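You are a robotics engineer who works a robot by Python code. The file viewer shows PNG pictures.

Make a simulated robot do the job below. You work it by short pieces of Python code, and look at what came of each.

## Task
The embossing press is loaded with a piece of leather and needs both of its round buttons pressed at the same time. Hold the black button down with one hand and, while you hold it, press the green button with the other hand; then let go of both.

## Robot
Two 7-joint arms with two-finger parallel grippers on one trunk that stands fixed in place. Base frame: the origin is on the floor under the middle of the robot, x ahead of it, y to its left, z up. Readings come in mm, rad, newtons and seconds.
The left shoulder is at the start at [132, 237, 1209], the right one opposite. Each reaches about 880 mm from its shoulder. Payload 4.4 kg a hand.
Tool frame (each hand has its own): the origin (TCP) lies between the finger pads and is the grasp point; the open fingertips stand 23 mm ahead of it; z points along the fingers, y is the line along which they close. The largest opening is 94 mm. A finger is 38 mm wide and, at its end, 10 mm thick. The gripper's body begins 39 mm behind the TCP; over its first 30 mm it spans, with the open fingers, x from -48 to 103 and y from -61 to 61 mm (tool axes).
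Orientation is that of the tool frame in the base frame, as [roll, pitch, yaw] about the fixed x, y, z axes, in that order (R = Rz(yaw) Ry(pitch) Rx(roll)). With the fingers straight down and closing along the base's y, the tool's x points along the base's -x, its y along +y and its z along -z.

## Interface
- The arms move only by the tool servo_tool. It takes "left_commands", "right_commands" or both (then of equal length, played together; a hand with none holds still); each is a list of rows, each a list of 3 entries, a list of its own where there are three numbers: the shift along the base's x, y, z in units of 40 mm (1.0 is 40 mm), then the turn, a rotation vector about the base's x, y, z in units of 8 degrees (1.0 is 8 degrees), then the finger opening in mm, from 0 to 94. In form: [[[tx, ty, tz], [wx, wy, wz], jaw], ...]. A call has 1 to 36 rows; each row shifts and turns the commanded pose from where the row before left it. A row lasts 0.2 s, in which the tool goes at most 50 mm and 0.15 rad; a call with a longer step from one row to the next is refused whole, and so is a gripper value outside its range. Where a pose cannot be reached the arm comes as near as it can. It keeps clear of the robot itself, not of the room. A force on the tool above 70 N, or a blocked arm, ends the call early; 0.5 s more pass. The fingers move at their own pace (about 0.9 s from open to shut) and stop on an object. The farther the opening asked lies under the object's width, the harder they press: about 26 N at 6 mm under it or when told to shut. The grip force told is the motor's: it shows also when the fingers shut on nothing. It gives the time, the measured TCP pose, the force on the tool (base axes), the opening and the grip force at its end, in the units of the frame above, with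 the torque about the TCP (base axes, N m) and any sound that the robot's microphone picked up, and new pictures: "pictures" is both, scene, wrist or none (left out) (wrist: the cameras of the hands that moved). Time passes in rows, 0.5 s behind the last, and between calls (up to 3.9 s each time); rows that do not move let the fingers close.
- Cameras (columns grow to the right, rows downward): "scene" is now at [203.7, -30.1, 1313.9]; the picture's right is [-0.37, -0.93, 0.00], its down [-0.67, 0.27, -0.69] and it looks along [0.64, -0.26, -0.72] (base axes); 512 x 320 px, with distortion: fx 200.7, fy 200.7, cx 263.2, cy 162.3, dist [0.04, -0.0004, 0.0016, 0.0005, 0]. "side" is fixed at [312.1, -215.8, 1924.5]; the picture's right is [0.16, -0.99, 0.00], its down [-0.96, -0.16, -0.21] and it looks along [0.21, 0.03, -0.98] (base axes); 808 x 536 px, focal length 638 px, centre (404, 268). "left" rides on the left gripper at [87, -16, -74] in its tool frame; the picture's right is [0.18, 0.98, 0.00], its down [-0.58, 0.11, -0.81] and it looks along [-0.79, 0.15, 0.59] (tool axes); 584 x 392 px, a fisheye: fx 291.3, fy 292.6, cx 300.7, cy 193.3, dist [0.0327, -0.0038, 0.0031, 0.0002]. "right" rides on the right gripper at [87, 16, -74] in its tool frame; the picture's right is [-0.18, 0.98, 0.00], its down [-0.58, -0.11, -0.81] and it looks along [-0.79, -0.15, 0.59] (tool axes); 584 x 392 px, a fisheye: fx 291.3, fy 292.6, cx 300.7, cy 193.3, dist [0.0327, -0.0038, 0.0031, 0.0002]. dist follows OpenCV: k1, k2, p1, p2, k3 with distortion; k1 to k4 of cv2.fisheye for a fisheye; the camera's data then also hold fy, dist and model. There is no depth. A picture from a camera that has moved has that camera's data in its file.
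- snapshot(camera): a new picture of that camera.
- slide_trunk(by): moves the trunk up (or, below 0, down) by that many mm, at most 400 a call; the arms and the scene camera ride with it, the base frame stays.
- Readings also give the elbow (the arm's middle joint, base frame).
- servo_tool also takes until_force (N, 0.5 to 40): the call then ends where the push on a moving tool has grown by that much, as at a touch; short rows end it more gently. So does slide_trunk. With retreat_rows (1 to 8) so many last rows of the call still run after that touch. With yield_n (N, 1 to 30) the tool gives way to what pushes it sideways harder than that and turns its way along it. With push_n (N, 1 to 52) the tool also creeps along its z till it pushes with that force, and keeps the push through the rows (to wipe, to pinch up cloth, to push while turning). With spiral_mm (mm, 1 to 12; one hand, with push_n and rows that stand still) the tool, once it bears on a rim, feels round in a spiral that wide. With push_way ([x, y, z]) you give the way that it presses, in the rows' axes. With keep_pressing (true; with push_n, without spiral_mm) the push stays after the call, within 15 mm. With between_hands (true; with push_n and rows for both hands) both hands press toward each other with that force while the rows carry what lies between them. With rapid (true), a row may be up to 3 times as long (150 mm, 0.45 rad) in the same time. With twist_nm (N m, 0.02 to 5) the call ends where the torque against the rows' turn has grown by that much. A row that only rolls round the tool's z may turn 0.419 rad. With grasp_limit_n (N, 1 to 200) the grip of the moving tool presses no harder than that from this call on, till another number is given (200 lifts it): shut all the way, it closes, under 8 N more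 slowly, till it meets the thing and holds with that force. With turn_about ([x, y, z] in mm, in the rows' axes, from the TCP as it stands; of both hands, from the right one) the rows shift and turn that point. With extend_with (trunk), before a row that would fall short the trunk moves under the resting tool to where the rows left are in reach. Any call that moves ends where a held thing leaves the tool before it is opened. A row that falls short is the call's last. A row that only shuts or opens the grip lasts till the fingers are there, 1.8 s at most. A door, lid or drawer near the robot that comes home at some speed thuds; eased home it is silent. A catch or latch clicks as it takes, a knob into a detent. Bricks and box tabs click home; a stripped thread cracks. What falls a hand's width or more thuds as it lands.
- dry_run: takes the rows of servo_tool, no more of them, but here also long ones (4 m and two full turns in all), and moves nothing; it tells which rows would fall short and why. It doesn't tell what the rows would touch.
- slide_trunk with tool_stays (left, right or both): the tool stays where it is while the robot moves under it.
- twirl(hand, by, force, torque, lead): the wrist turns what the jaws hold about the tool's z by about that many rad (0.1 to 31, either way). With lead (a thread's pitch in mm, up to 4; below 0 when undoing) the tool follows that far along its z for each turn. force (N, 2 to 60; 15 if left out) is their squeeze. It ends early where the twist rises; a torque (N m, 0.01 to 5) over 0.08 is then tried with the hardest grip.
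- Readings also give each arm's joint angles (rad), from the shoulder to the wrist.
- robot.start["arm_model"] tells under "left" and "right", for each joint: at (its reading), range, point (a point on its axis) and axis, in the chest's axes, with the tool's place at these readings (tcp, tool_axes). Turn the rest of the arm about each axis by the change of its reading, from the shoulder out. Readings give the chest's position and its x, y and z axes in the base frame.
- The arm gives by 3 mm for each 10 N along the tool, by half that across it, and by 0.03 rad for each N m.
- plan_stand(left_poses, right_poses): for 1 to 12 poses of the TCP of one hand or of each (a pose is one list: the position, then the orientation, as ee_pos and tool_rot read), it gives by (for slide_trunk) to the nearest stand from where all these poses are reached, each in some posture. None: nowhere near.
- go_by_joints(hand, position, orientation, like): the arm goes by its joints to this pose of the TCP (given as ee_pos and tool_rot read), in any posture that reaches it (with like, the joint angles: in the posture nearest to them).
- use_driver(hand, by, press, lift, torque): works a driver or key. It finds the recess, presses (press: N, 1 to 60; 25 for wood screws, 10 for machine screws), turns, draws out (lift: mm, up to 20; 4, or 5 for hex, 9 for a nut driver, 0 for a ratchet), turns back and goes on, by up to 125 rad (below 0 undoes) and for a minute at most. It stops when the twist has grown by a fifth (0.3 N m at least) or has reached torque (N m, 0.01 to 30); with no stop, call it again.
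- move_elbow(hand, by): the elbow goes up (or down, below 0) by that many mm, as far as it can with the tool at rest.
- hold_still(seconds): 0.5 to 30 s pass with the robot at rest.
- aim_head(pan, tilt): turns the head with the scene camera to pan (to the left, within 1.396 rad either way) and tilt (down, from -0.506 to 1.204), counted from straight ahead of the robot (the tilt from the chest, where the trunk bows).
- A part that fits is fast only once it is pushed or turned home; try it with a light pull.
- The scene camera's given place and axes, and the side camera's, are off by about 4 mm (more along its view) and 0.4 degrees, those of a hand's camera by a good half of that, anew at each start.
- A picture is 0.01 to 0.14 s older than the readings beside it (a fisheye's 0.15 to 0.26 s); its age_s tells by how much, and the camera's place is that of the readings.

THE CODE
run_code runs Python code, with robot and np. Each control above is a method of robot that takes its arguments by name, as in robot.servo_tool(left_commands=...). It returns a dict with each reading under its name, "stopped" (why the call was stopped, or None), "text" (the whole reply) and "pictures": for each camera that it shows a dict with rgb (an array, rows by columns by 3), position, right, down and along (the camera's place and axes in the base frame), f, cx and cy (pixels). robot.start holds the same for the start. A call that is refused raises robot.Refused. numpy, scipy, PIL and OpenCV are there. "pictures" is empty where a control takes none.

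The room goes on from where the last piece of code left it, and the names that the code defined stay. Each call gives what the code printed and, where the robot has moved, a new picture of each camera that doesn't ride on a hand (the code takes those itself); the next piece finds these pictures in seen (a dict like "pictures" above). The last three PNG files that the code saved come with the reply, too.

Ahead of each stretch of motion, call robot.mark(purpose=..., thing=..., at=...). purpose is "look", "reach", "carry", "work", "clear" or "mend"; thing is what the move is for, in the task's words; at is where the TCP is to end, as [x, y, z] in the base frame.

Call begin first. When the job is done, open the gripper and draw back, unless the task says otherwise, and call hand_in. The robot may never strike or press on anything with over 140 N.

Request:
begin()

```text
The code runs in /workdir/runs/start0.
clock: 0.0
left_ee_pos: [557.7, 81.5, 1232.3]
left_tool_rot: [-3.141, 0.002, 3.141]
left_force: [-0.1, 1.0, 1.0]
left_torque: [-0.03, 0.02, 0.0]
left_width: 94.0
left_gripper_force: 0.0
left_joint angles: [1.819, 0.929, -0.993, 1.831, -1.29, 1.852, -1.775]
left_elbow: [461.3, 401.0, 1289.6]
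right_ee_pos: [403.4, -341.9, 1200.5]
right_tool_rot: [3.141, 0.001, 3.141]
right_force: [1.3, 0.6, 0.5]
right_torque: [-0.04, -0.01, -0.03]
right_width: 94.0
right_gripper_force: 0.1
right_joint angles: [0.672, 1.861, 0.0, 2.32, -1.059, 1.684, -2.229]
right_elbow: [173.8, -599.1, 1308.7]
trunk travel left (down, up): [-201.0, 188.0]
chest position: [86.8, 0.1, 1192.6]
chest axes: [[0.9767, 0.0, -0.2148], [0.0, 1.0, 0.0], [0.2148, 0.0, 0.9767]]
head pan, tilt: [-0.382, 0.81]
at 0 s; pictures: scene, side
```

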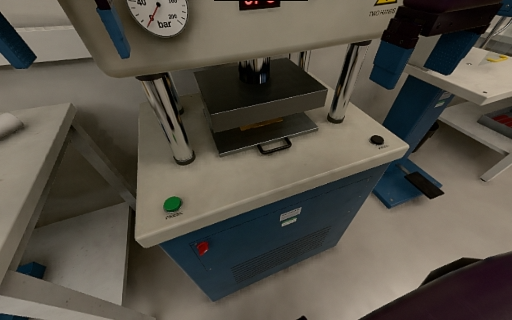

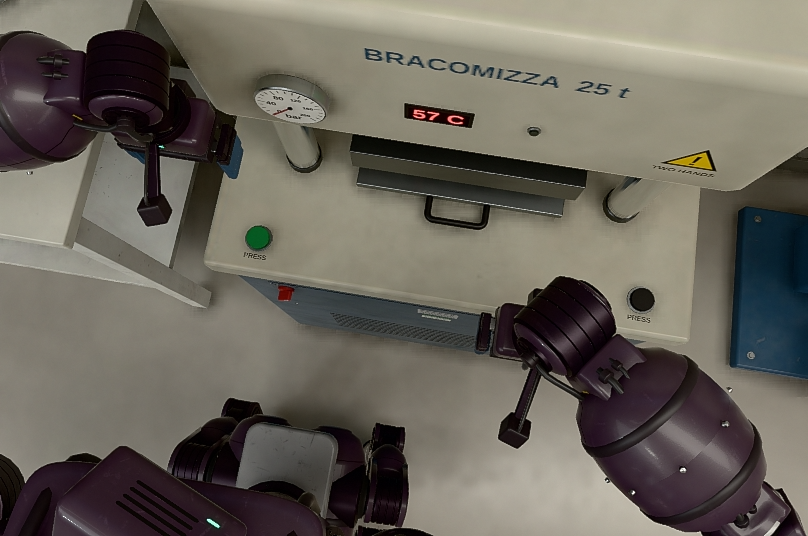

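```python
import cv2
from PIL import Image
print(robot.start.keys())
P=robot.start['pictures']
for k,v in P.items():
    print(k,{a:b for a,b in v.items() if a!='rgb'})
print(robot.start['arm_model'])
def up(img,box,s,name):
    x0,y0,x1,y1=box
    Image.fromarray(img[y0:y1,x0:x1]).resize(((x1-x0)*s,(y1-y0)*s),Image.BICUBIC).save(name)
up(P['scene']['rgb'],(0,0,512,320),3,'a.png')
up(P['side']['rgb'],(0,0,808,536),2,'b.png')
```

```text
dict_keys(['stopped', 'text', 'clock', 'left_ee_pos', 'left_tool_rot', 'left_force', 'left_torque', 'left_width', 'left_gripper_force', 'left_joint angles', 'left_elbow', 'right_ee_pos', 'right_tool_rot', 'right_force', 'right_torque', 'right_width', 'right_gripper_force', 'right_joint angles', 'right_elbow', 'trunk travel left (down, up)', 'chest position', 'chest axes', 'head pan, tilt', 'pictures', 'arm_model'])
scene {'position': array([ 203.7,  -30.1, 1313.9]), 'right': array([-0.3724, -0.9281,  0.    ]), 'down': array([-0.6725,  0.2699, -0.6891]), 'along': array([ 0.6396, -0.2566, -0.7246]), 'f': 200.7, 'cx': 263.2, 'cy': 162.3, 'fy': 200.7, 'dist': array([ 0.04  , -0.0004,  0.0016,  0.0005,  0.    ]), 'model': 'radial', 'age_s': 0.032}
right {'position': array([ 316.7, -326.3, 1273.3]), 'right': array([ 0.1841,  0.983 , -0.0021]), 'down': array([ 0.582 , -0.1073,  0.8061]), 'along': array([ 0.7921, -0.1496, -0.5918]), 'f': 291.3, 'cx': 300.7, 'cy': 193.3, 'fy': 292.6, 'dist': array([ 0.0327, -0.0038,  0.0031,  0.0002]), 'model': 'fisheye', 'age_s': 0.173}
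left {'position': array([ 471. ,   66. , 1304.5]), 'right': array([-1.833e-01,  9.831e-01, -6.000e-04]), 'down': array([0.5818, 0.109 , 0.806 ]), 'along': array([ 0.7924,  0.1474, -0.592 ]), 'f': 291.3, 'cx': 300.7, 'cy': 193.3, 'fy': 292.6, 'dist': array([ 0.0327, -0.0038,  0.0031,  0.0002]), 'model': 'fisheye', 'age_s': 0.173}
side {'position': array([ 312.1, -215.8, 1924.5]), 'right': array([ 0.1632, -0.9866,  0.    ]), 'down': array([-0.9638, -0.1594, -0.2139]), 'along': array([ 0.2111,  0.0349, -0.9768]), 'f': 637.6, 'cx': 404.0, 'cy': 268.0, 'age_s': 0.02}
{'left': {'at': [1.81811, 0.92886, -0.99292, 1.83068, -1.29067, 1.85249, -1.7757], 'range': [[-1.15192, 2.96706], [-0.40143, 2.56563], [-2.56563, 2.56563], [0.03491, 2.51327], [-2.86234, 2.86234], [-2.00713, 2.00713], [-3.00197, 3.00197]], 'point': [[20.0, 170.8, 0.0], [41.2, 236.7, 26.0], [129.3, 293.3, 66.7], [345.7, 398.6, 175.2], [387.0, 303.2, 224.4], [417.7, 82.2, 298.1], [429.6, 82.2, 244.4]], 'axis': [[0.0, -0.9553, -0.2955], [-0.2448, -0.2865, 0.9263], [-0.7841, -0.5035, -0.3629], [0.5166, -0.2053, -0.8313], [-0.131, 0.9405, -0.3136], [0.956, 0.2036, 0.2112], [-0.2157, 0.0, 0.9765]], 'slides': [False, False, False, False, False, False, False], 'tcp': [452.7, 82.2, 140.0], 'tool_axes': [[-0.9765, -0.0002, -0.2157], [-0.0002, 1.0, 0.0], [0.2157, 0.0, -0.9765]]}, 'right': {'at': [0.67248, 1.86087, 0.0, 2.31902, -1.05924, 1.68407, -2.22948], 'range': [[-1.15192, 2.96706], [-0.40143, 2.56563], [-2.56563, 2.56563], [0.03491, 2.51327], [-2.86234, 2.86234], [-2.00713, 2.00713], [-3.00197, 3.00197]], 'point': [[20.0, -170.8, 0.0], [33.6, -243.4, 4.5], [34.3, -350.9, 36.9], [60.7, -596.1, 131.3], [140.6, -527.4, 177.4], [274.4, -342.6, 233.8], [286.2, -342.6, 180.1]], 'axis': [[0.0, -0.9553, 0.2955], [-0.7823, -0.1841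, -0.5951], [0.0061, -0.9576, 0.2881], [-0.6229, 0.2218, 0.7502], [0.5692, 0.7864, 0.2402], [-0.7729, 0.6113, -0.1699], [0.2143, -0.0005, -0.9768]], 'slides': [False, False, False, False, False, False, False], 'tcp': [309.1, -342.6, 75.6], 'tool_axes': [[-0.9768, -0.0009, -0.2143], [-0.0007, 1.0, -0.0007], [0.2143, -0.0005, -0.9768]]}}
at 0 s; pictures: a.png, b.png
```

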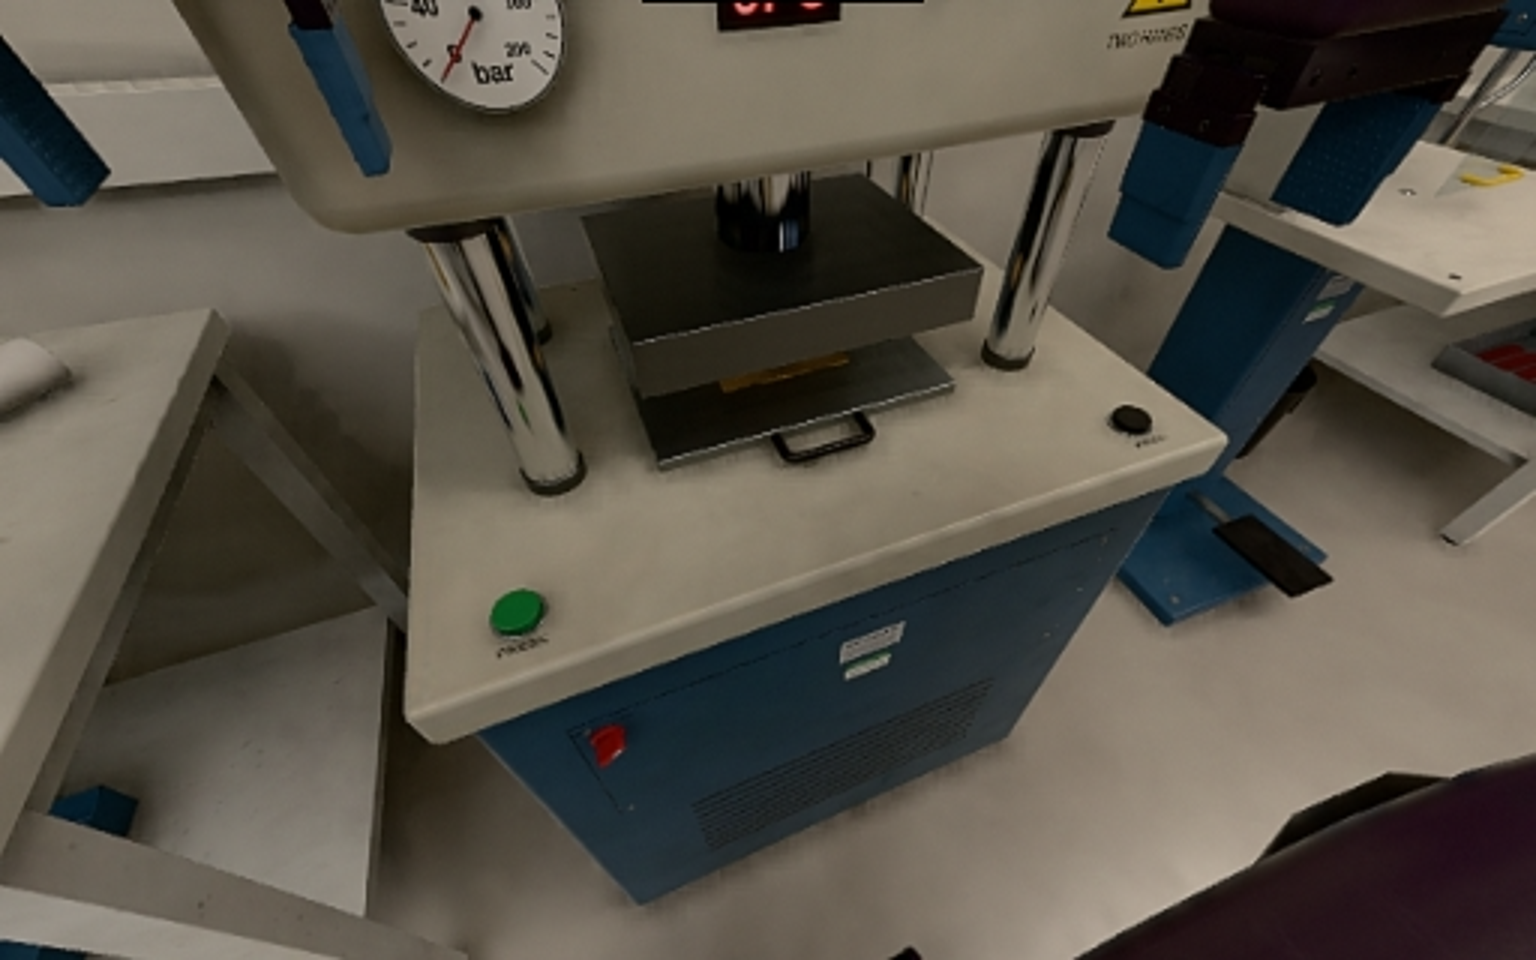

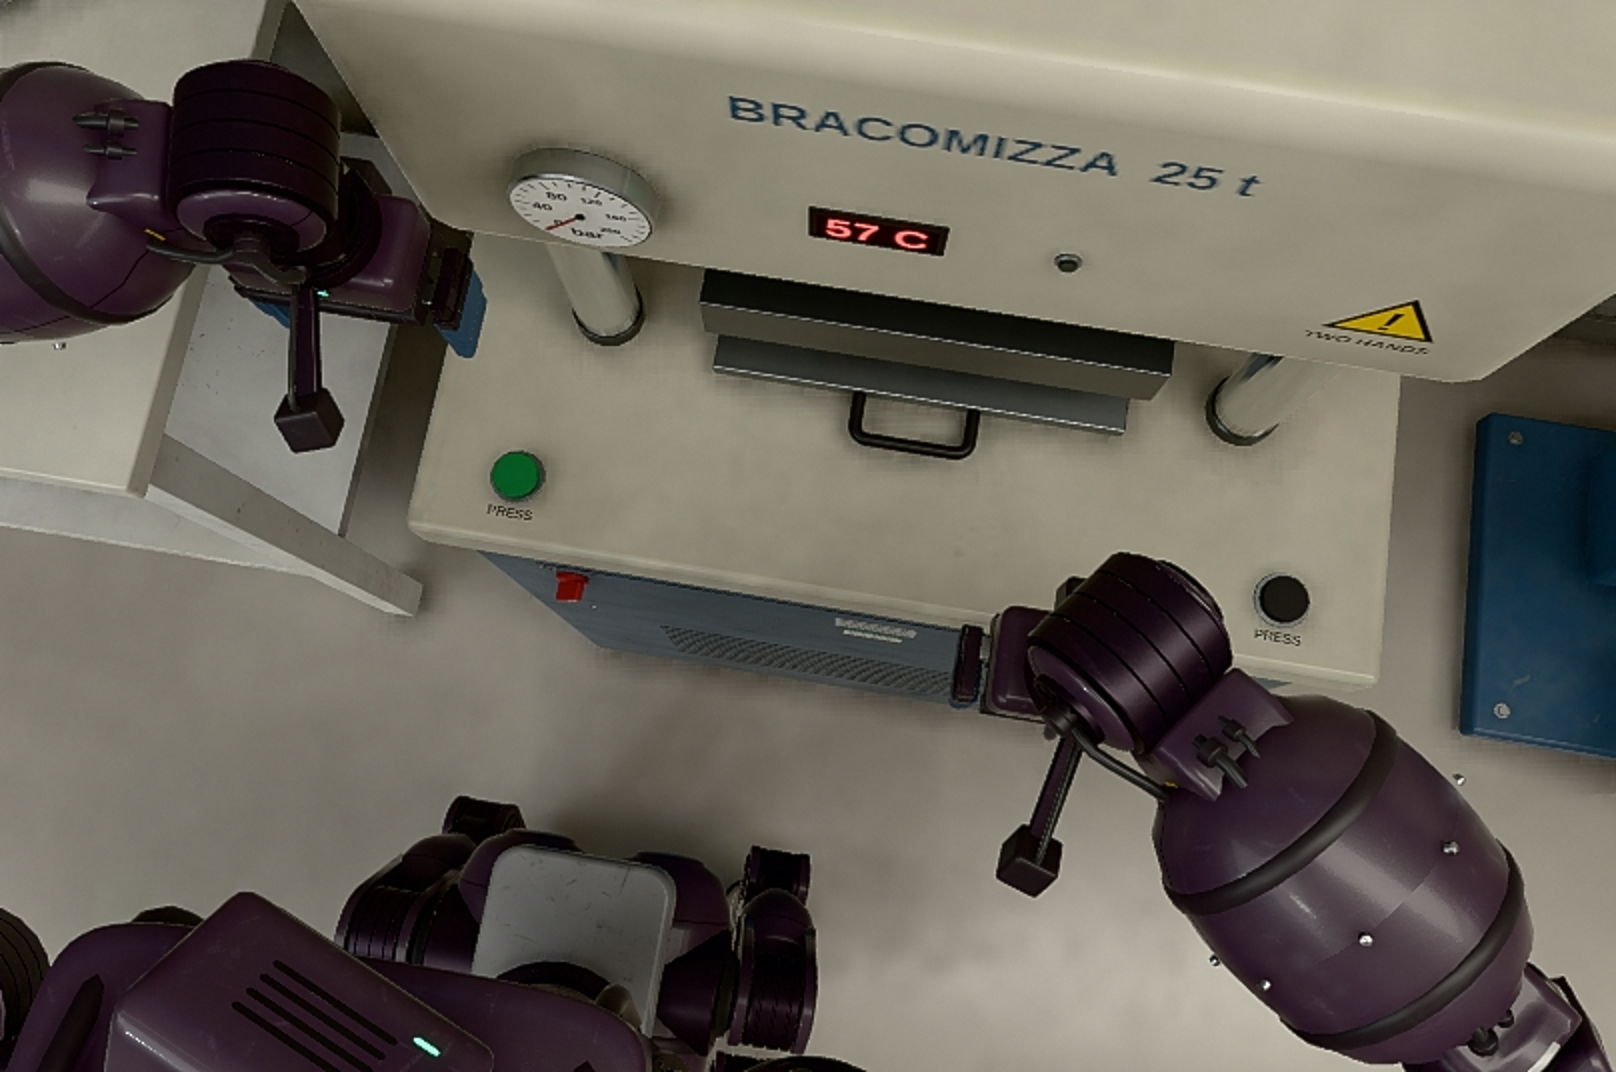

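```python
def ray(c,u,v):
    K=np.array([[c['f'],0,c['cx']],[0,c.get('fy',c['f']),c['cy']],[0,0,1.]])
    p=np.array([[[u,v]]],float)
    m=c.get('model')
    if m=='fisheye': q=cv2.fisheye.undistortPoints(p,K,np.array(c['dist'],float))
    elif m=='radial': q=cv2.undistortPoints(p,K,np.array(c['dist'],float))
    else: q=cv2.undistortPoints(p,K,None)
    x,y=q.ravel()
    d=x*np.array(c['right'])+y*np.array(c['down'])+np.array(c['along'])
    return np.array(c['position'],float),d/np.linalg.norm(d)
def tri(rs):
    A=np.zeros((3,3));b=np.zeros(3)
    for o,d in rs:
        M=np.eye(3)-np.outer(d,d);A+=M;b+=M@o
    p=np.linalg.solve(A,b)
    return p.round(1),[round(float(np.linalg.norm(np.cross(p-o,d))),1) for o,d in rs]
def proj(c,p):
    q=np.array(p,float)-c['position']
    q=np.array([q@c['right'],q@c['down'],q@c['along']])
    K=np.array([[c['f'],0,c['cx']],[0,c.get('fy',c['f']),c['cy']],[0,0,1.]])
    m=c.get('model')
    if m=='fisheye': r=cv2.fisheye.projectPoints(q.reshape(1,1,3),np.zeros(3),np.zeros(3),K,np.array(c['dist'],float))[0]
    else: r=cv2.projectPoints(q.reshape(1,1,3),np.zeros(3),np.zeros(3),K,np.array(c['dist'],float) if m else None)[0]
    return r.ravel()
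def crop(img,u,v,r,s):
    return Image.fromarray(img[v-r:v+r,u-r:u+r]).resize((2*r*s,2*r*s),Image.BICUBIC)
S,D=P['scene'],P['side']
im=Image.new('RGB',(960,960))
im.paste(crop(S['rgb'],172,204,20,12),(0,0));im.paste(crop(S['rgb'],377,140,20,12),(480,0))
im.paste(crop(D['rgb'],258,238,20,12),(0,480));im.paste(crop(D['rgb'],641,299,20,12),(480,480))
im.save('a.png')
pts={'green':((517/3,611/3),(516/2,474/2)),'black':((1131/3,418/3),(1284/2,598/2)),
'gauge':((474/3,13/3),(580/2,216/2)),
'tray L':((659/3,466/3),(714/2,370/2)),'tray R':((954/3,383/3),(1126/2,430/2)),
'platen L':((633/3,345/3),(701/2,301/2)),'platen R':((981/3,267/3),(1171/2,374/2)),
'tableFL':((412/3,722/3),(412/2,524/2)),'tableFR':((1226/3,438/3),(1378/2,675/2)),
'headBL':((335/3,228/3),(445/2,228/2)),'disp BL':((720/3,31/3),(809/2,236/2)),'warnBL':((1122/3,17/3),(1324/2,324/2))}
for k,(a,b) in pts.items():
    print(k,tri([ray(S,a[0]-.5,a[1]-.5),ray(D,b[0]-.5,b[1]-.5)]),tri([ray(S,*a),ray(D,*b)]))
up(P['left']['rgb'],(0,0,584,392),2,'b.png');up(P['right']['rgb'],(0,0,584,392),2,'c.png')
```

```text
green (array([555.6,  81.9, 861.5]), [1.2, 1.2]) (array([555.4,  81.5, 859.2]), [1.2, 1.2])
black (array([ 551.7, -578. ,  874.8]), [0.6, 0.6]) (array([ 551. , -579.8,  872.8]), [1.1, 1.1])
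gauge (array([ 621.6,  -29.3, 1252.3]), [2.7, 2.7]) (array([ 621.4,  -29.8, 1251.8]), [2.7, 2.7])
tray L (array([672.7, -71.3, 873.9]), [1.4, 1.4]) (array([672.7, -72.2, 871.4]), [1.2, 1.2])
tray R (array([ 675.7, -429.8,  878.6]), [1.2, 1.2]) (array([ 675.4, -431.6,  876.3]), [0.7, 0.7])
platen L (array([ 675.6,  -71.9, 1018.3]), [0.9, 0.9]) (array([ 675.5,  -72.7, 1016.7]), [0.7, 0.7])
platen R (array([ 674.8, -427.9, 1023.1]), [1.8, 1.8]) (array([ 674.5, -429.5, 1021.4]), [1.4, 1.4])
tableFL (array([502.1, 170.6, 835. ]), [2.2, 2.2]) (array([501.7, 170.4, 832.8]), [2.2, 2.2])
tableFR (array([ 501.1, -667.7,  858. ]), [2.8, 2.8]) (array([ 500.3, -669.6,  856.1]), [3.3, 3.3])
headBL (array([ 643.6,   82.8, 1154.1]), [2.6, 2.6]) (array([ 643.4,   82.4, 1153.3]), [2.7, 2.7])
disp BL (array([ 638.8, -160.4, 1236. ]), [1.6, 1.6]) (array([ 638.5, -161.1, 1235.3]), [1.5, 1.5])
warnBL (array([ 639.2, -467.2, 1221.9]), [0.2, 0.2]) (array([ 638.9, -468.3, 1221.1]), [0.1, 0.1])
at 0 s; pictures: a.png, b.png, c.png
```

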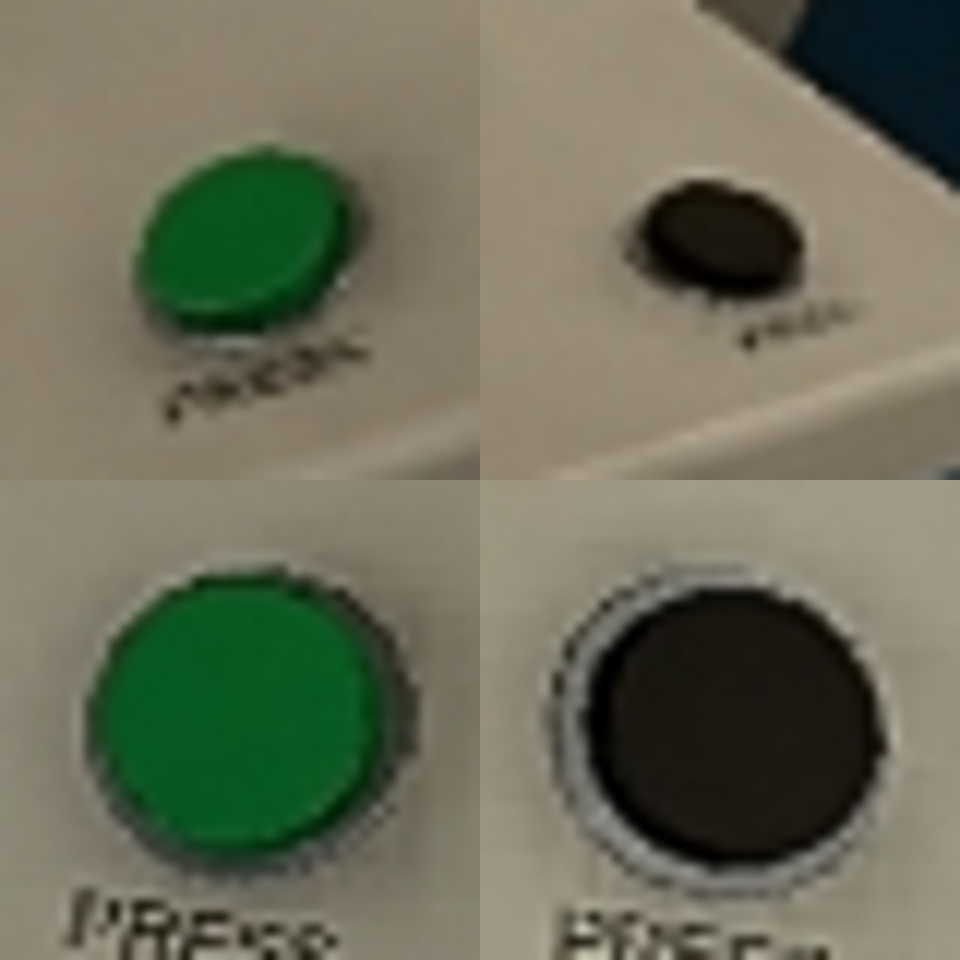

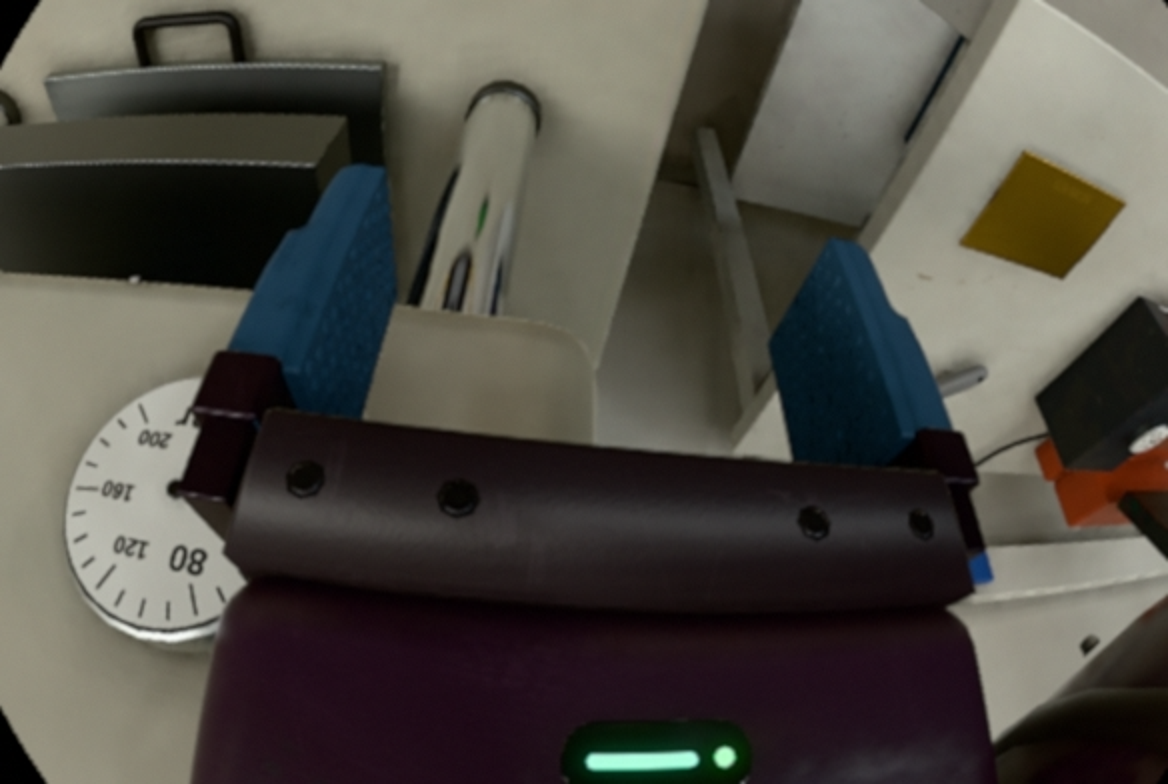

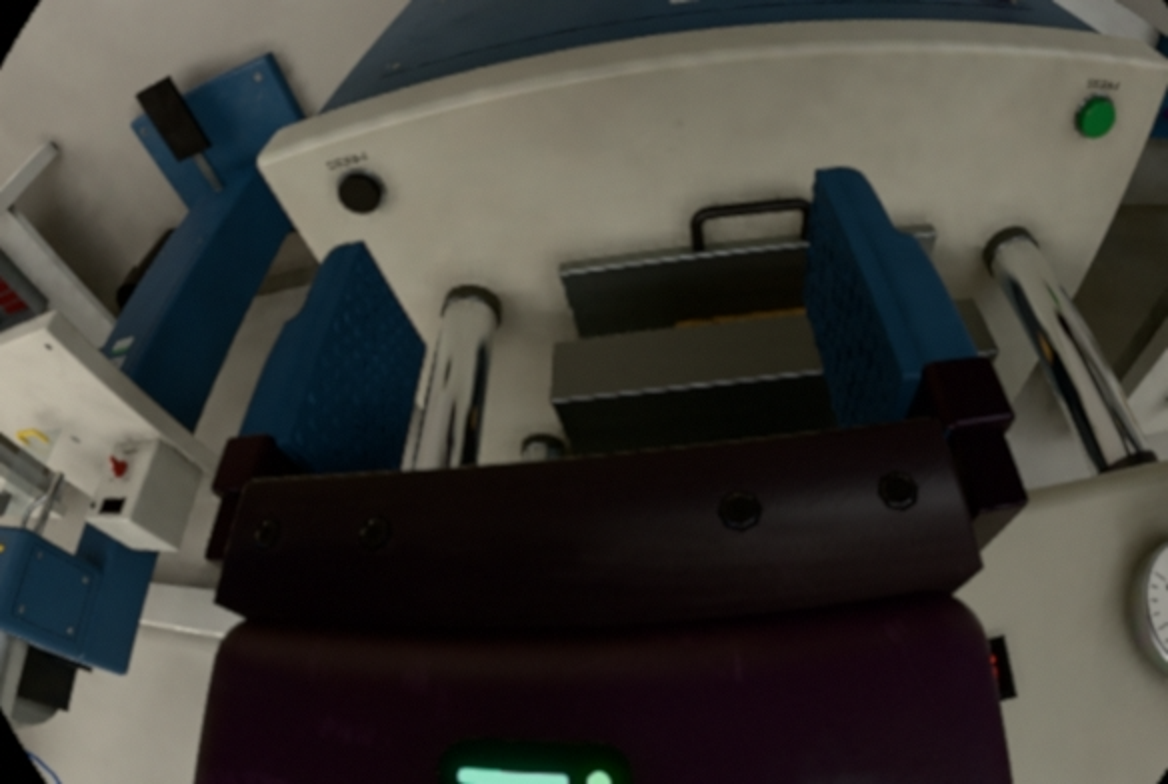

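```python
R=P['right']
def px(u,v,x,y): return (u-20+x/12-.5,v-20+y/12-.5)
g=[ray(S,*px(172,204,240,230)),ray(D,*px(258,238,235,712-480)),ray(R,1097/2-.5,118/2-.5)]
b=[ray(S,*px(377,140,725-480,228)),ray(D,*px(641,299,746-480,722-480)),ray(R,359/2-.5,193/2-.5)]
print(tri(g),tri(g[1:]),tri(b),tri(b[1:]))
def path(p0,p1,n,jaw,via=None):
    p0=np.array(p0,float);p1=np.array(p1,float)
    t=np.linspace(0,1,n+1);s=t*t*(3-2*t)
    c=(p0+p1)/2 if via is None else np.array(via,float)
    pts=((1-s)**2)[:,None]*p0+(2*s*(1-s))[:,None]*c+(s**2)[:,None]*p1
    d=np.diff(pts,axis=0)
    return [[(x/40).tolist(),[0,0,0],jaw] for x in d]
L0=robot.start['left_ee_pos'];R0=robot.start['right_ee_pos']
LH=[554,82,935];RH=[553,-580,935]
lc=path(L0,LH,16,0,via=[535,84,1080]);rc=path(R0,RH,16,0,via=[510,-545,1090])
print(max(np.linalg.norm(r[0])*40 for r in rc))
print(robot.dry_run(left_commands=lc,right_commands=rc)['text'])
print(robot.plan_stand(left_poses=[[554,82,875,np.pi,0,np.pi]],right_poses=[[553,-580,875,np.pi,0,np.pi]])['text'])
```

```text
(array([554.5,  82.3, 860.5]), [3.5, 1.0, 3.7]) (array([554.4,  83.4, 856.2]), [1.8, 1.8]) (array([ 549.7, -581.7,  871.5]), [3.8, 3.4, 6.8]) (array([ 555.3, -590.5,  851.5]), [3.7, 3.7])
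37.58053371985835
every row is in reach
by: 0.0
at 0 s; pictures: scene, side
```

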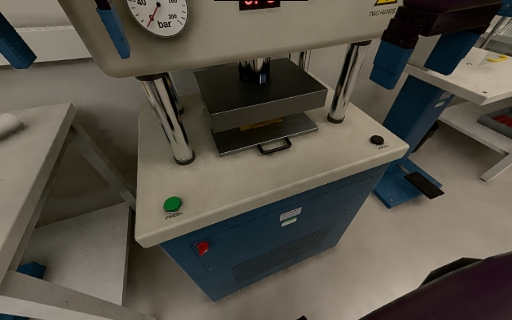

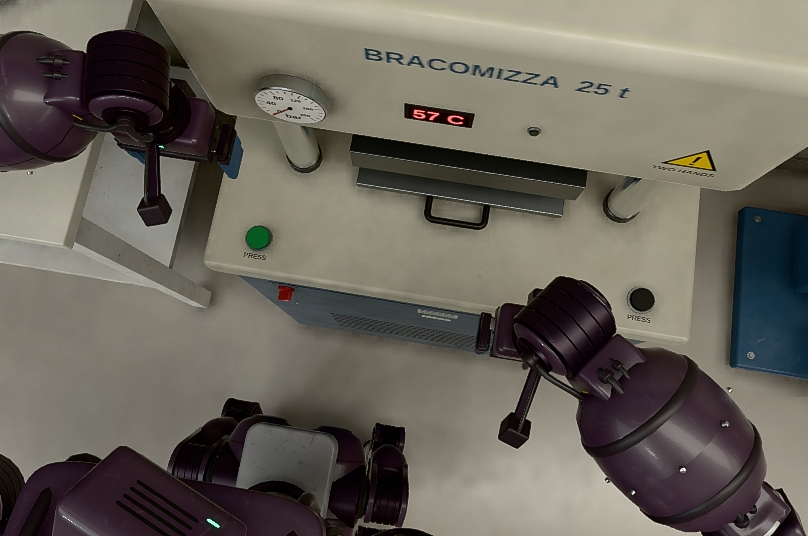

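```python
RH=[553,-583,935]
rc=path(R0,RH,16,0,via=[495,-530,1075])
robot.mark(purpose="reach",thing="black button (right hand) and green button (left hand)",at=RH)
r=robot.servo_tool(left_commands=lc,right_commands=rc,pictures="wrist")
print(r['text'])
W={k:robot.snapshot(camera=k)['pictures'][k] for k in('left','right')}
up(W['left']['rgb'],(0,0,584,392),2,'b.png');up(W['right']['rgb'],(0,0,584,392),2,'c.png')
```

```text
clock: 3.7
left_ee_pos: [552.7, 84.4, 934.6]
left_tool_rot: [3.14, 0.002, 3.141]
left_force: [-0.5, 0.5, 0.4]
left_torque: [-0.03, 0.0, 0.02]
left_width: 0.0
left_gripper_force: 17.7
left_joint angles: [1.449, 0.855, -1.325, 1.927, -1.758, 1.442, -1.758]
left_elbow: [462.0, 412.8, 1147.1]
right_ee_pos: [552.5, -582.8, 935.8]
right_tool_rot: [-3.14, -0.001, -3.14]
right_force: [-0.2, -1.8, -0.2]
right_torque: [0.01, 0.0, 0.0]
right_width: 0.0
right_gripper_force: 20.7
right_joint angles: [0.609, 1.557, -0.611, 1.555, -1.567, 1.328, -2.978]
right_elbow: [217.0, -605.1, 1182.5]
left joints allow a turn about the tool's z of: [1.222, -4.887]
right joints allow a turn about the tool's z of: [5.934, 0.0]
trunk travel left (down, up): [-201.0, 188.0]
chest position: [86.9, 0.1, 1192.3]
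chest axes: [[0.9765, 0.0, -0.2155], [0.0, 1.0, 0.0], [0.2155, 0.0, 0.9765]]
head pan, tilt: [-0.382, 0.81]
at 4 s; pictures: scene, side, b.png, c.png
```

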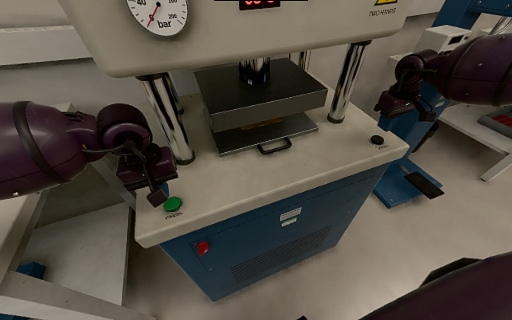

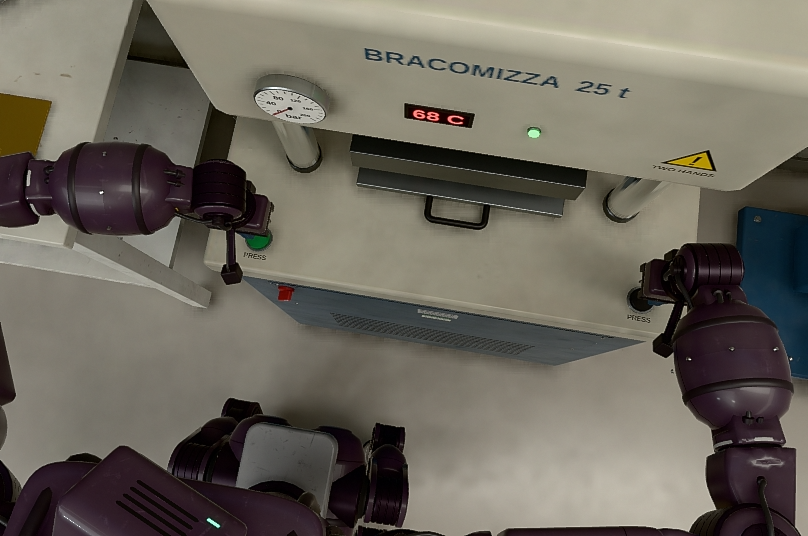

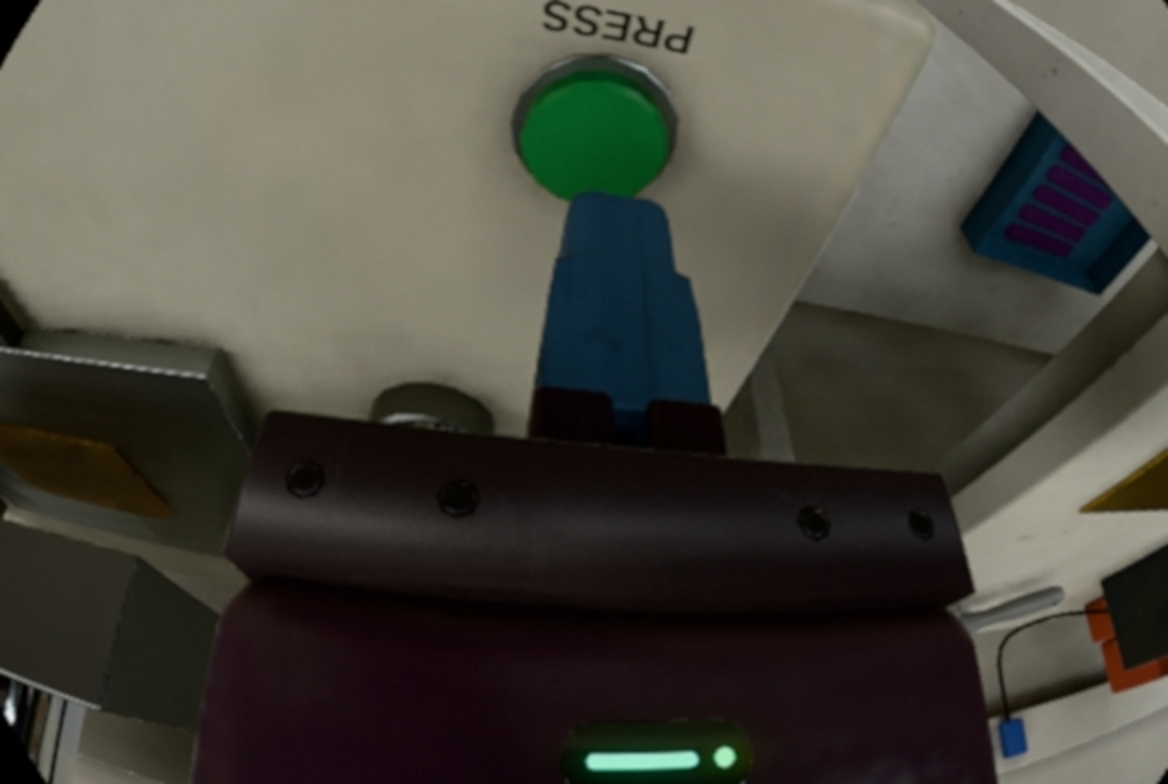

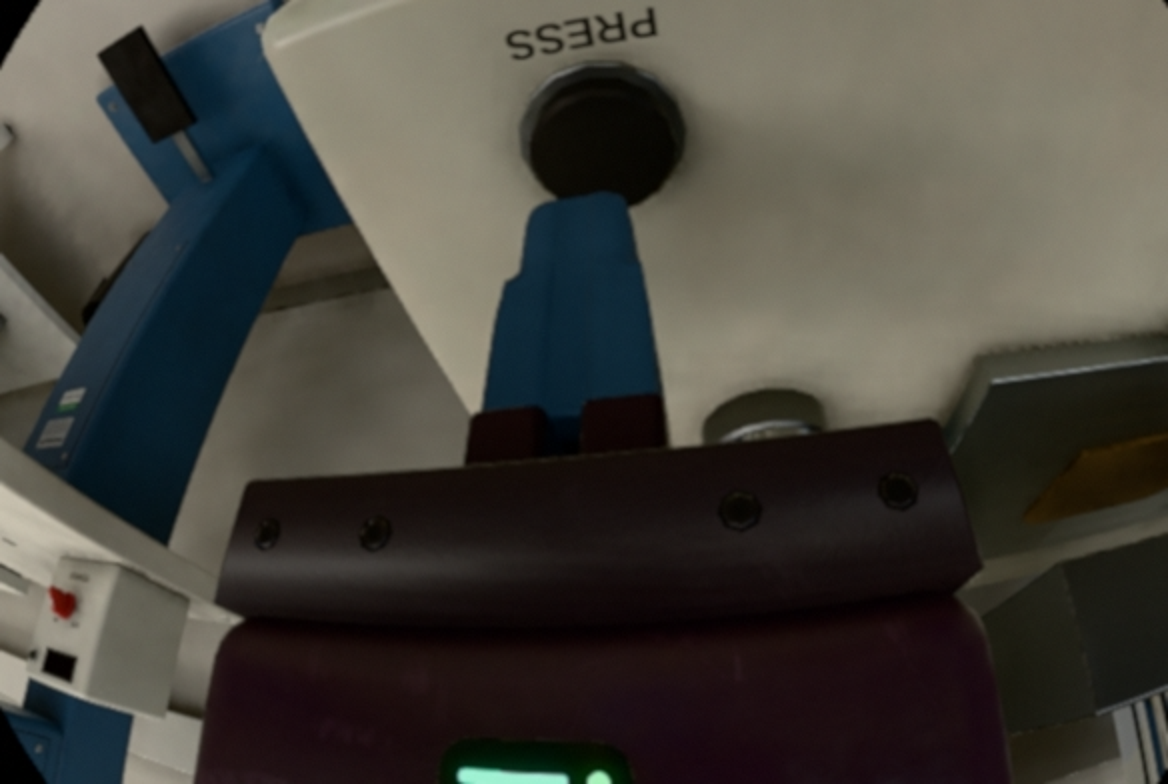

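```python
gl=ray(W['left'],594/2-.5,143/2-.5);br=ray(W['right'],604/2-.5,151/2-.5)
print(tri(g+[gl]),tri([g[1],gl]),tri([g[0],g[1],gl,gl,gl]))
print(tri(b+[br]),tri([b[1],br]),tri([b[0],b[1],br,br,br]))
def onz(r,z): return (r[0]+r[1]*(z-r[0][2])/r[1][2]).round(1)
for z in(855,860,865,870,875):
    print(z,onz(gl,z),onz(br,z),
      np.linalg.norm(onz(ray(W['left'],520/2,138/2),z)-onz(ray(W['left'],669/2,142/2),z)).round(1),
      np.linalg.norm(onz(ray(W['right'],529/2,148/2),z)-onz(ray(W['right'],679/2,145/2),z)).round(1),
      np.linalg.norm(onz(ray(D,*px(258,238,95,232)),z)-onz(ray(D,*px(258,238,376,232)),z)).round(1))
im=Image.new('RGB',(1200,600))
im.paste(crop(W['left']['rgb'],298,68,50,6),(0,0));im.paste(crop(np.clip(W['right']['rgb']*3.,0,255).astype(np.uint8),302,68,50,6),(600,0));im.save('a.png')
s=robot.snapshot(camera='side');print(s['text']);up(s['pictures']['side']['rgb'],(230,50,630,250),3,'b.png')
```

```text
(array([553.2,  81.4, 861. ]), [4.4, 1.6, 2.9, 2.8]) (array([555.7,  82. , 853.5]), [1.6, 1.6]) (array([551.4,  80.5, 863.5]), [4.4, 2.8, 2.3, 2.3, 2.3])
(array([ 548.7, -581.1,  871.6]), [4.5, 4.2, 6.1, 2.5]) (array([ 554.6, -583.2,  859.2]), [2.0, 2.0]) (array([ 549.2, -580.6,  871.3]), [4.5, 3.8, 2.6, 2.6, 2.6])
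855 [553.9  80.4 855. ] [ 555.6 -582.1  855. ] 43.3 44.8 40.6
860 [551.  80. 860.] [ 552.7 -581.5  860. ] 41.9 43.3 40.4
865 [548.2  79.5 865. ] [ 549.8 -581.   865. ] 40.5 41.9 40.2
870 [545.3  79.  870. ] [ 546.9 -580.5  870. ] 39.0 40.5 40.1
875 [542.5  78.5 875. ] [ 544.  -579.9  875. ] 37.6 39.0 39.9
taken
at 4 s; pictures: a.png, b.png
```

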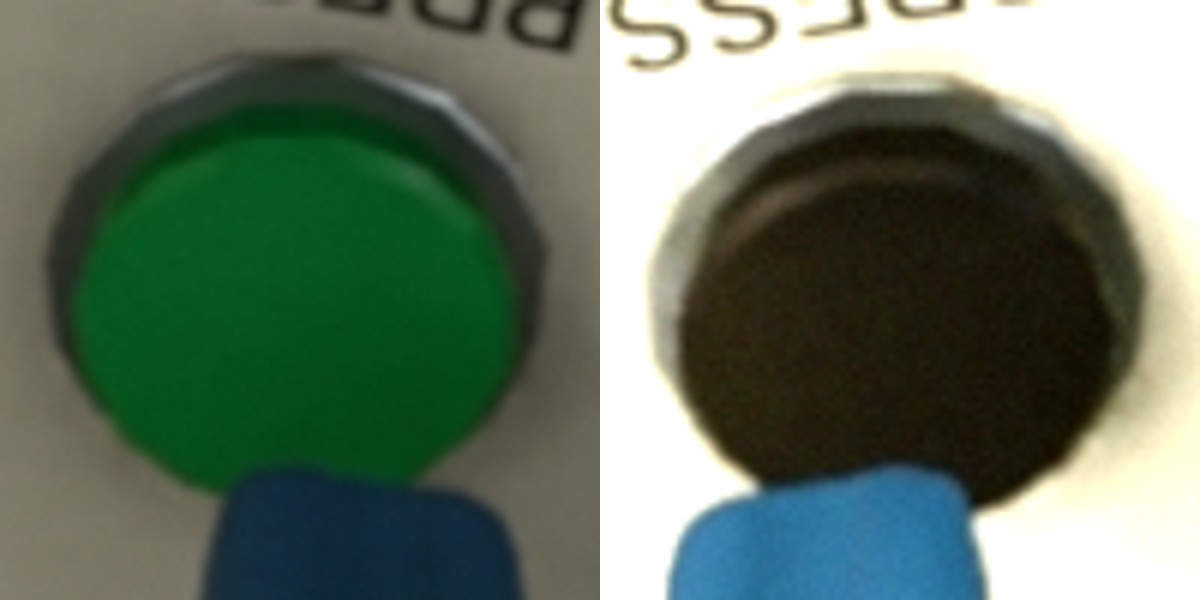

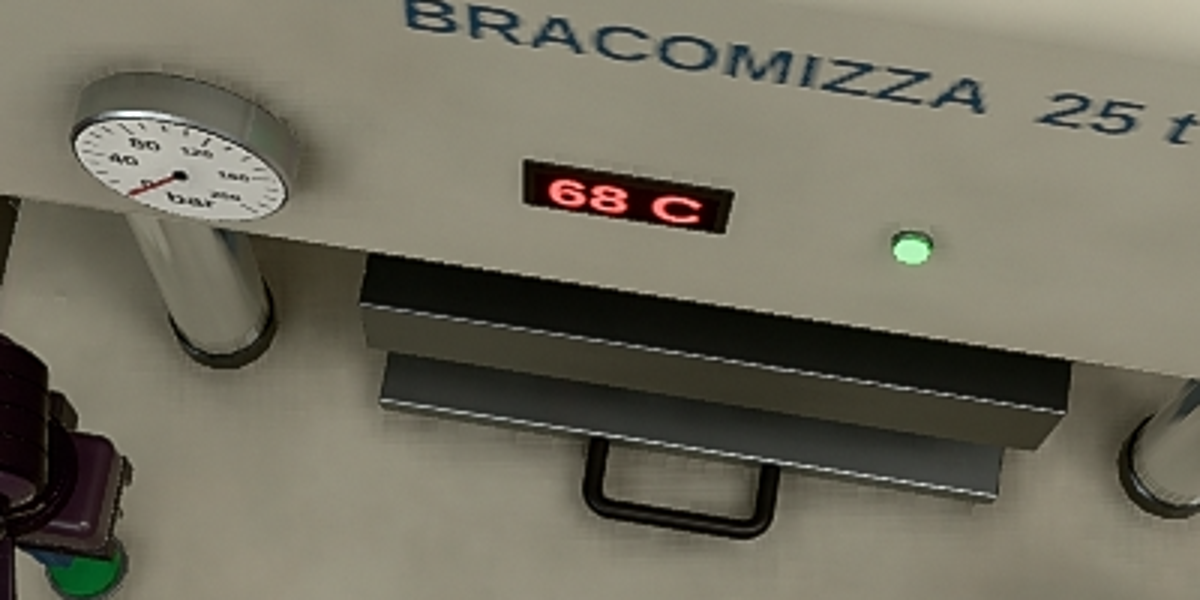

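```python
def rows(ds,jaw=0): return [[(np.array(d)/40).tolist(),[0,0,0],jaw] for d in ds]
rc=rows([[-.5,.33,-5]]*6+[[0,0,-4],[0,0,-3]]+[[0,0,-2]]*13)
d=robot.dry_run(right_commands=rc);print(d['text'])
if 'every row' in d['text']:
    robot.mark(purpose="work",thing="black button",at=[550,-581,884])
    r=robot.servo_tool(right_commands=rc,until_force=10,pictures="wrist")
    print(r['text'])
    up(r['pictures']['right']['rgb'],(0,0,584,392),2,'c.png')
```

```text
every row is in reach
clock: 7.2
left_ee_pos: [552.5, 84.5, 934.6]
left_tool_rot: [3.14, 0.0, 3.141]
left_force: [0.2, 0.3, 0.3]
left_torque: [0.05, -0.01, -0.01]
left_width: 0.0
left_gripper_force: 18.2
left_joint angles: [1.45, 0.855, -1.325, 1.929, -1.758, 1.442, -1.758]
left_elbow: [462.0, 412.8, 1147.1]
right_ee_pos: [550.1, -582.2, 890.4]
right_tool_rot: [-3.14, 0.001, -3.14]
right_force: [-0.5, -0.1, 2.8]
right_torque: [0.01, -0.01, 0.01]
right_width: 0.0
right_gripper_force: 20.4
right_joint angles: [0.585, 1.496, -0.642, 1.524, -1.62, 1.269, -2.979]
right_elbow: [220.0, -604.8, 1155.9]
right joints allow a turn about the tool's z of: [5.934, 0.0]
trunk travel left (down, up): [-201.0, 188.0]
chest position: [87.0, 0.3, 1192.1]
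chest axes: [[0.9764, 0.0, -0.2159], [0.0, 1.0, -0.0002], [0.2159, 0.0002, 0.9764]]
head pan, tilt: [-0.382, 0.81]
heard: click
stopped in row 15 (right hand): the force on the tool changed by as much as was asked; the commanded pose now lies on the row's line, as far along as the tool got
at 7 s; pictures: scene, side, c.png
```

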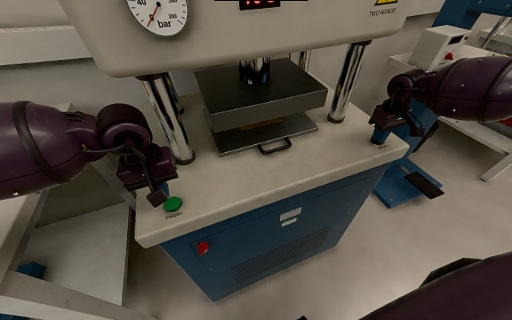

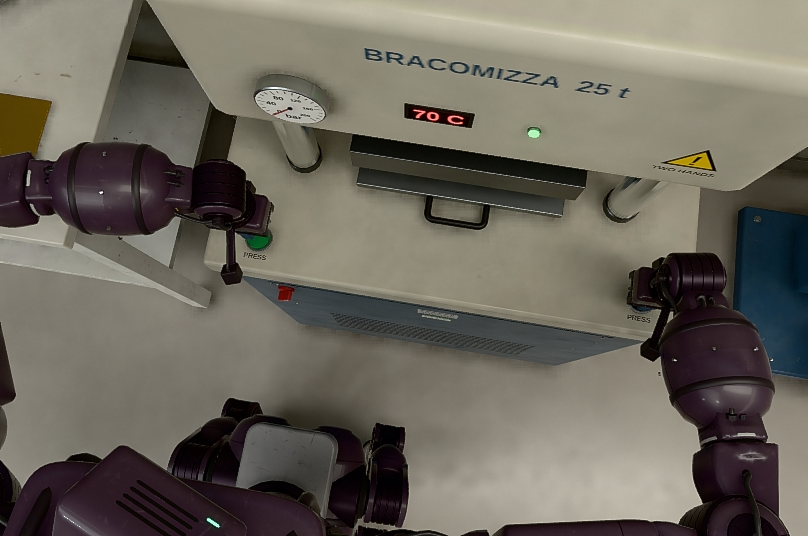

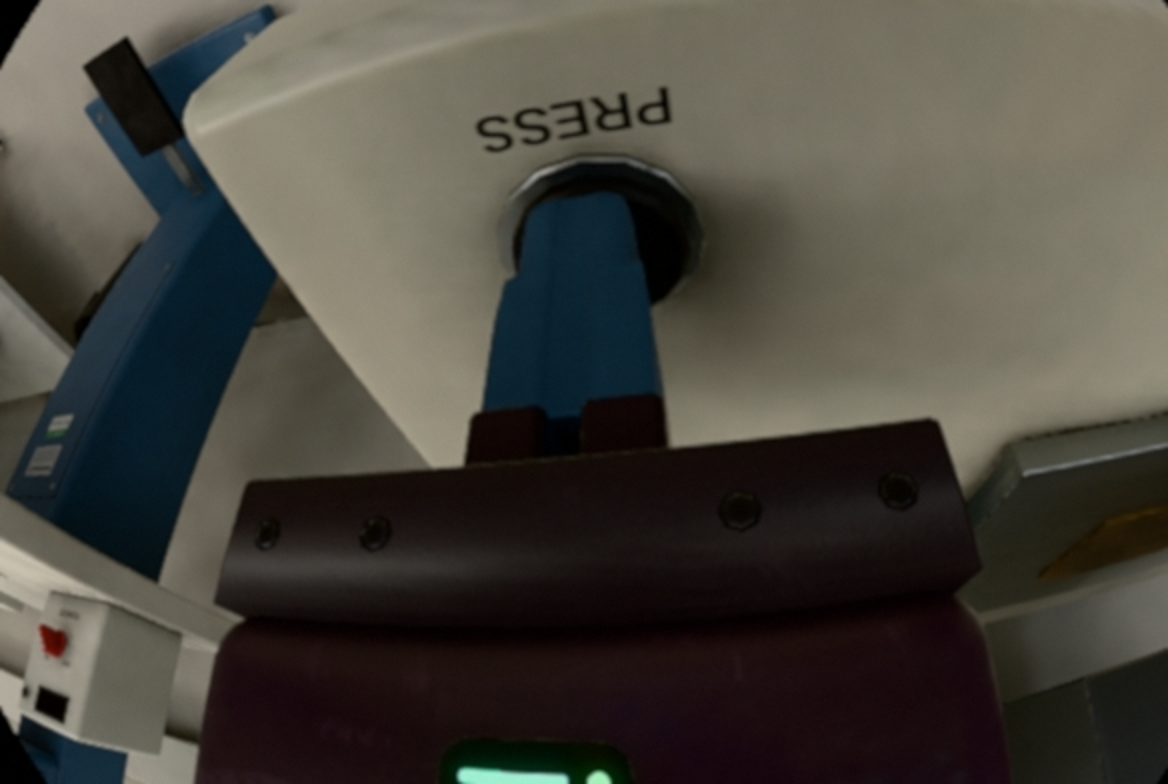

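```python
robot.mark(purpose="work",thing="black button",at=[550,-582,888])
r=robot.servo_tool(right_commands=rows([[0,0,0]]*4),push_n=14,keep_pressing=True,pictures="wrist")
print(r['text'])
up(r['pictures']['right']['rgb'],(200,30,400,180),5,'c.png')
```

```text
clock: 8.2
left_ee_pos: [554.5, 83.4, 935.0]
left_tool_rot: [3.14, 0.0, 3.141]
left_force: [0.3, 1.1, 0.5]
left_mean force: [-0.04, 0.4, -0.19]
left_torque: [-0.02, -0.01, -0.01]
left_width: 0.0
left_gripper_force: 18.5
left_joint angles: [1.449, 0.855, -1.326, 1.927, -1.758, 1.442, -1.759]
left_elbow: [459.2, 411.8, 1149.4]
right_ee_pos: [550.1, -582.2, 890.2]
right_tool_rot: [-3.138, -0.001, -3.14]
right_force: [-2.9, 0.2, 14.9]
right_mean force: [-1.17, -0.11, 11.08]
right_still pressing with: 14
right_torque: [0.0, 0.08, 0.04]
right_width: 0.0
right_gripper_force: 20.8
right_joint angles: [0.586, 1.492, -0.644, 1.518, -1.623, 1.271, -2.981]
right_elbow: [219.5, -605.5, 1154.3]
right joints allow a turn about the tool's z of: [5.934, 0.0]
trunk travel left (down, up): [-201.0, 188.0]
chest position: [84.4, 1.0, 1193.3]
chest axes: [[0.9767, -0.0002, -0.2144], [0.0, 1.0, -0.0009], [0.2144, 0.0008, 0.9767]]
head pan, tilt: [-0.382, 0.81]
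at 8 s; pictures: scene, side, c.png
```

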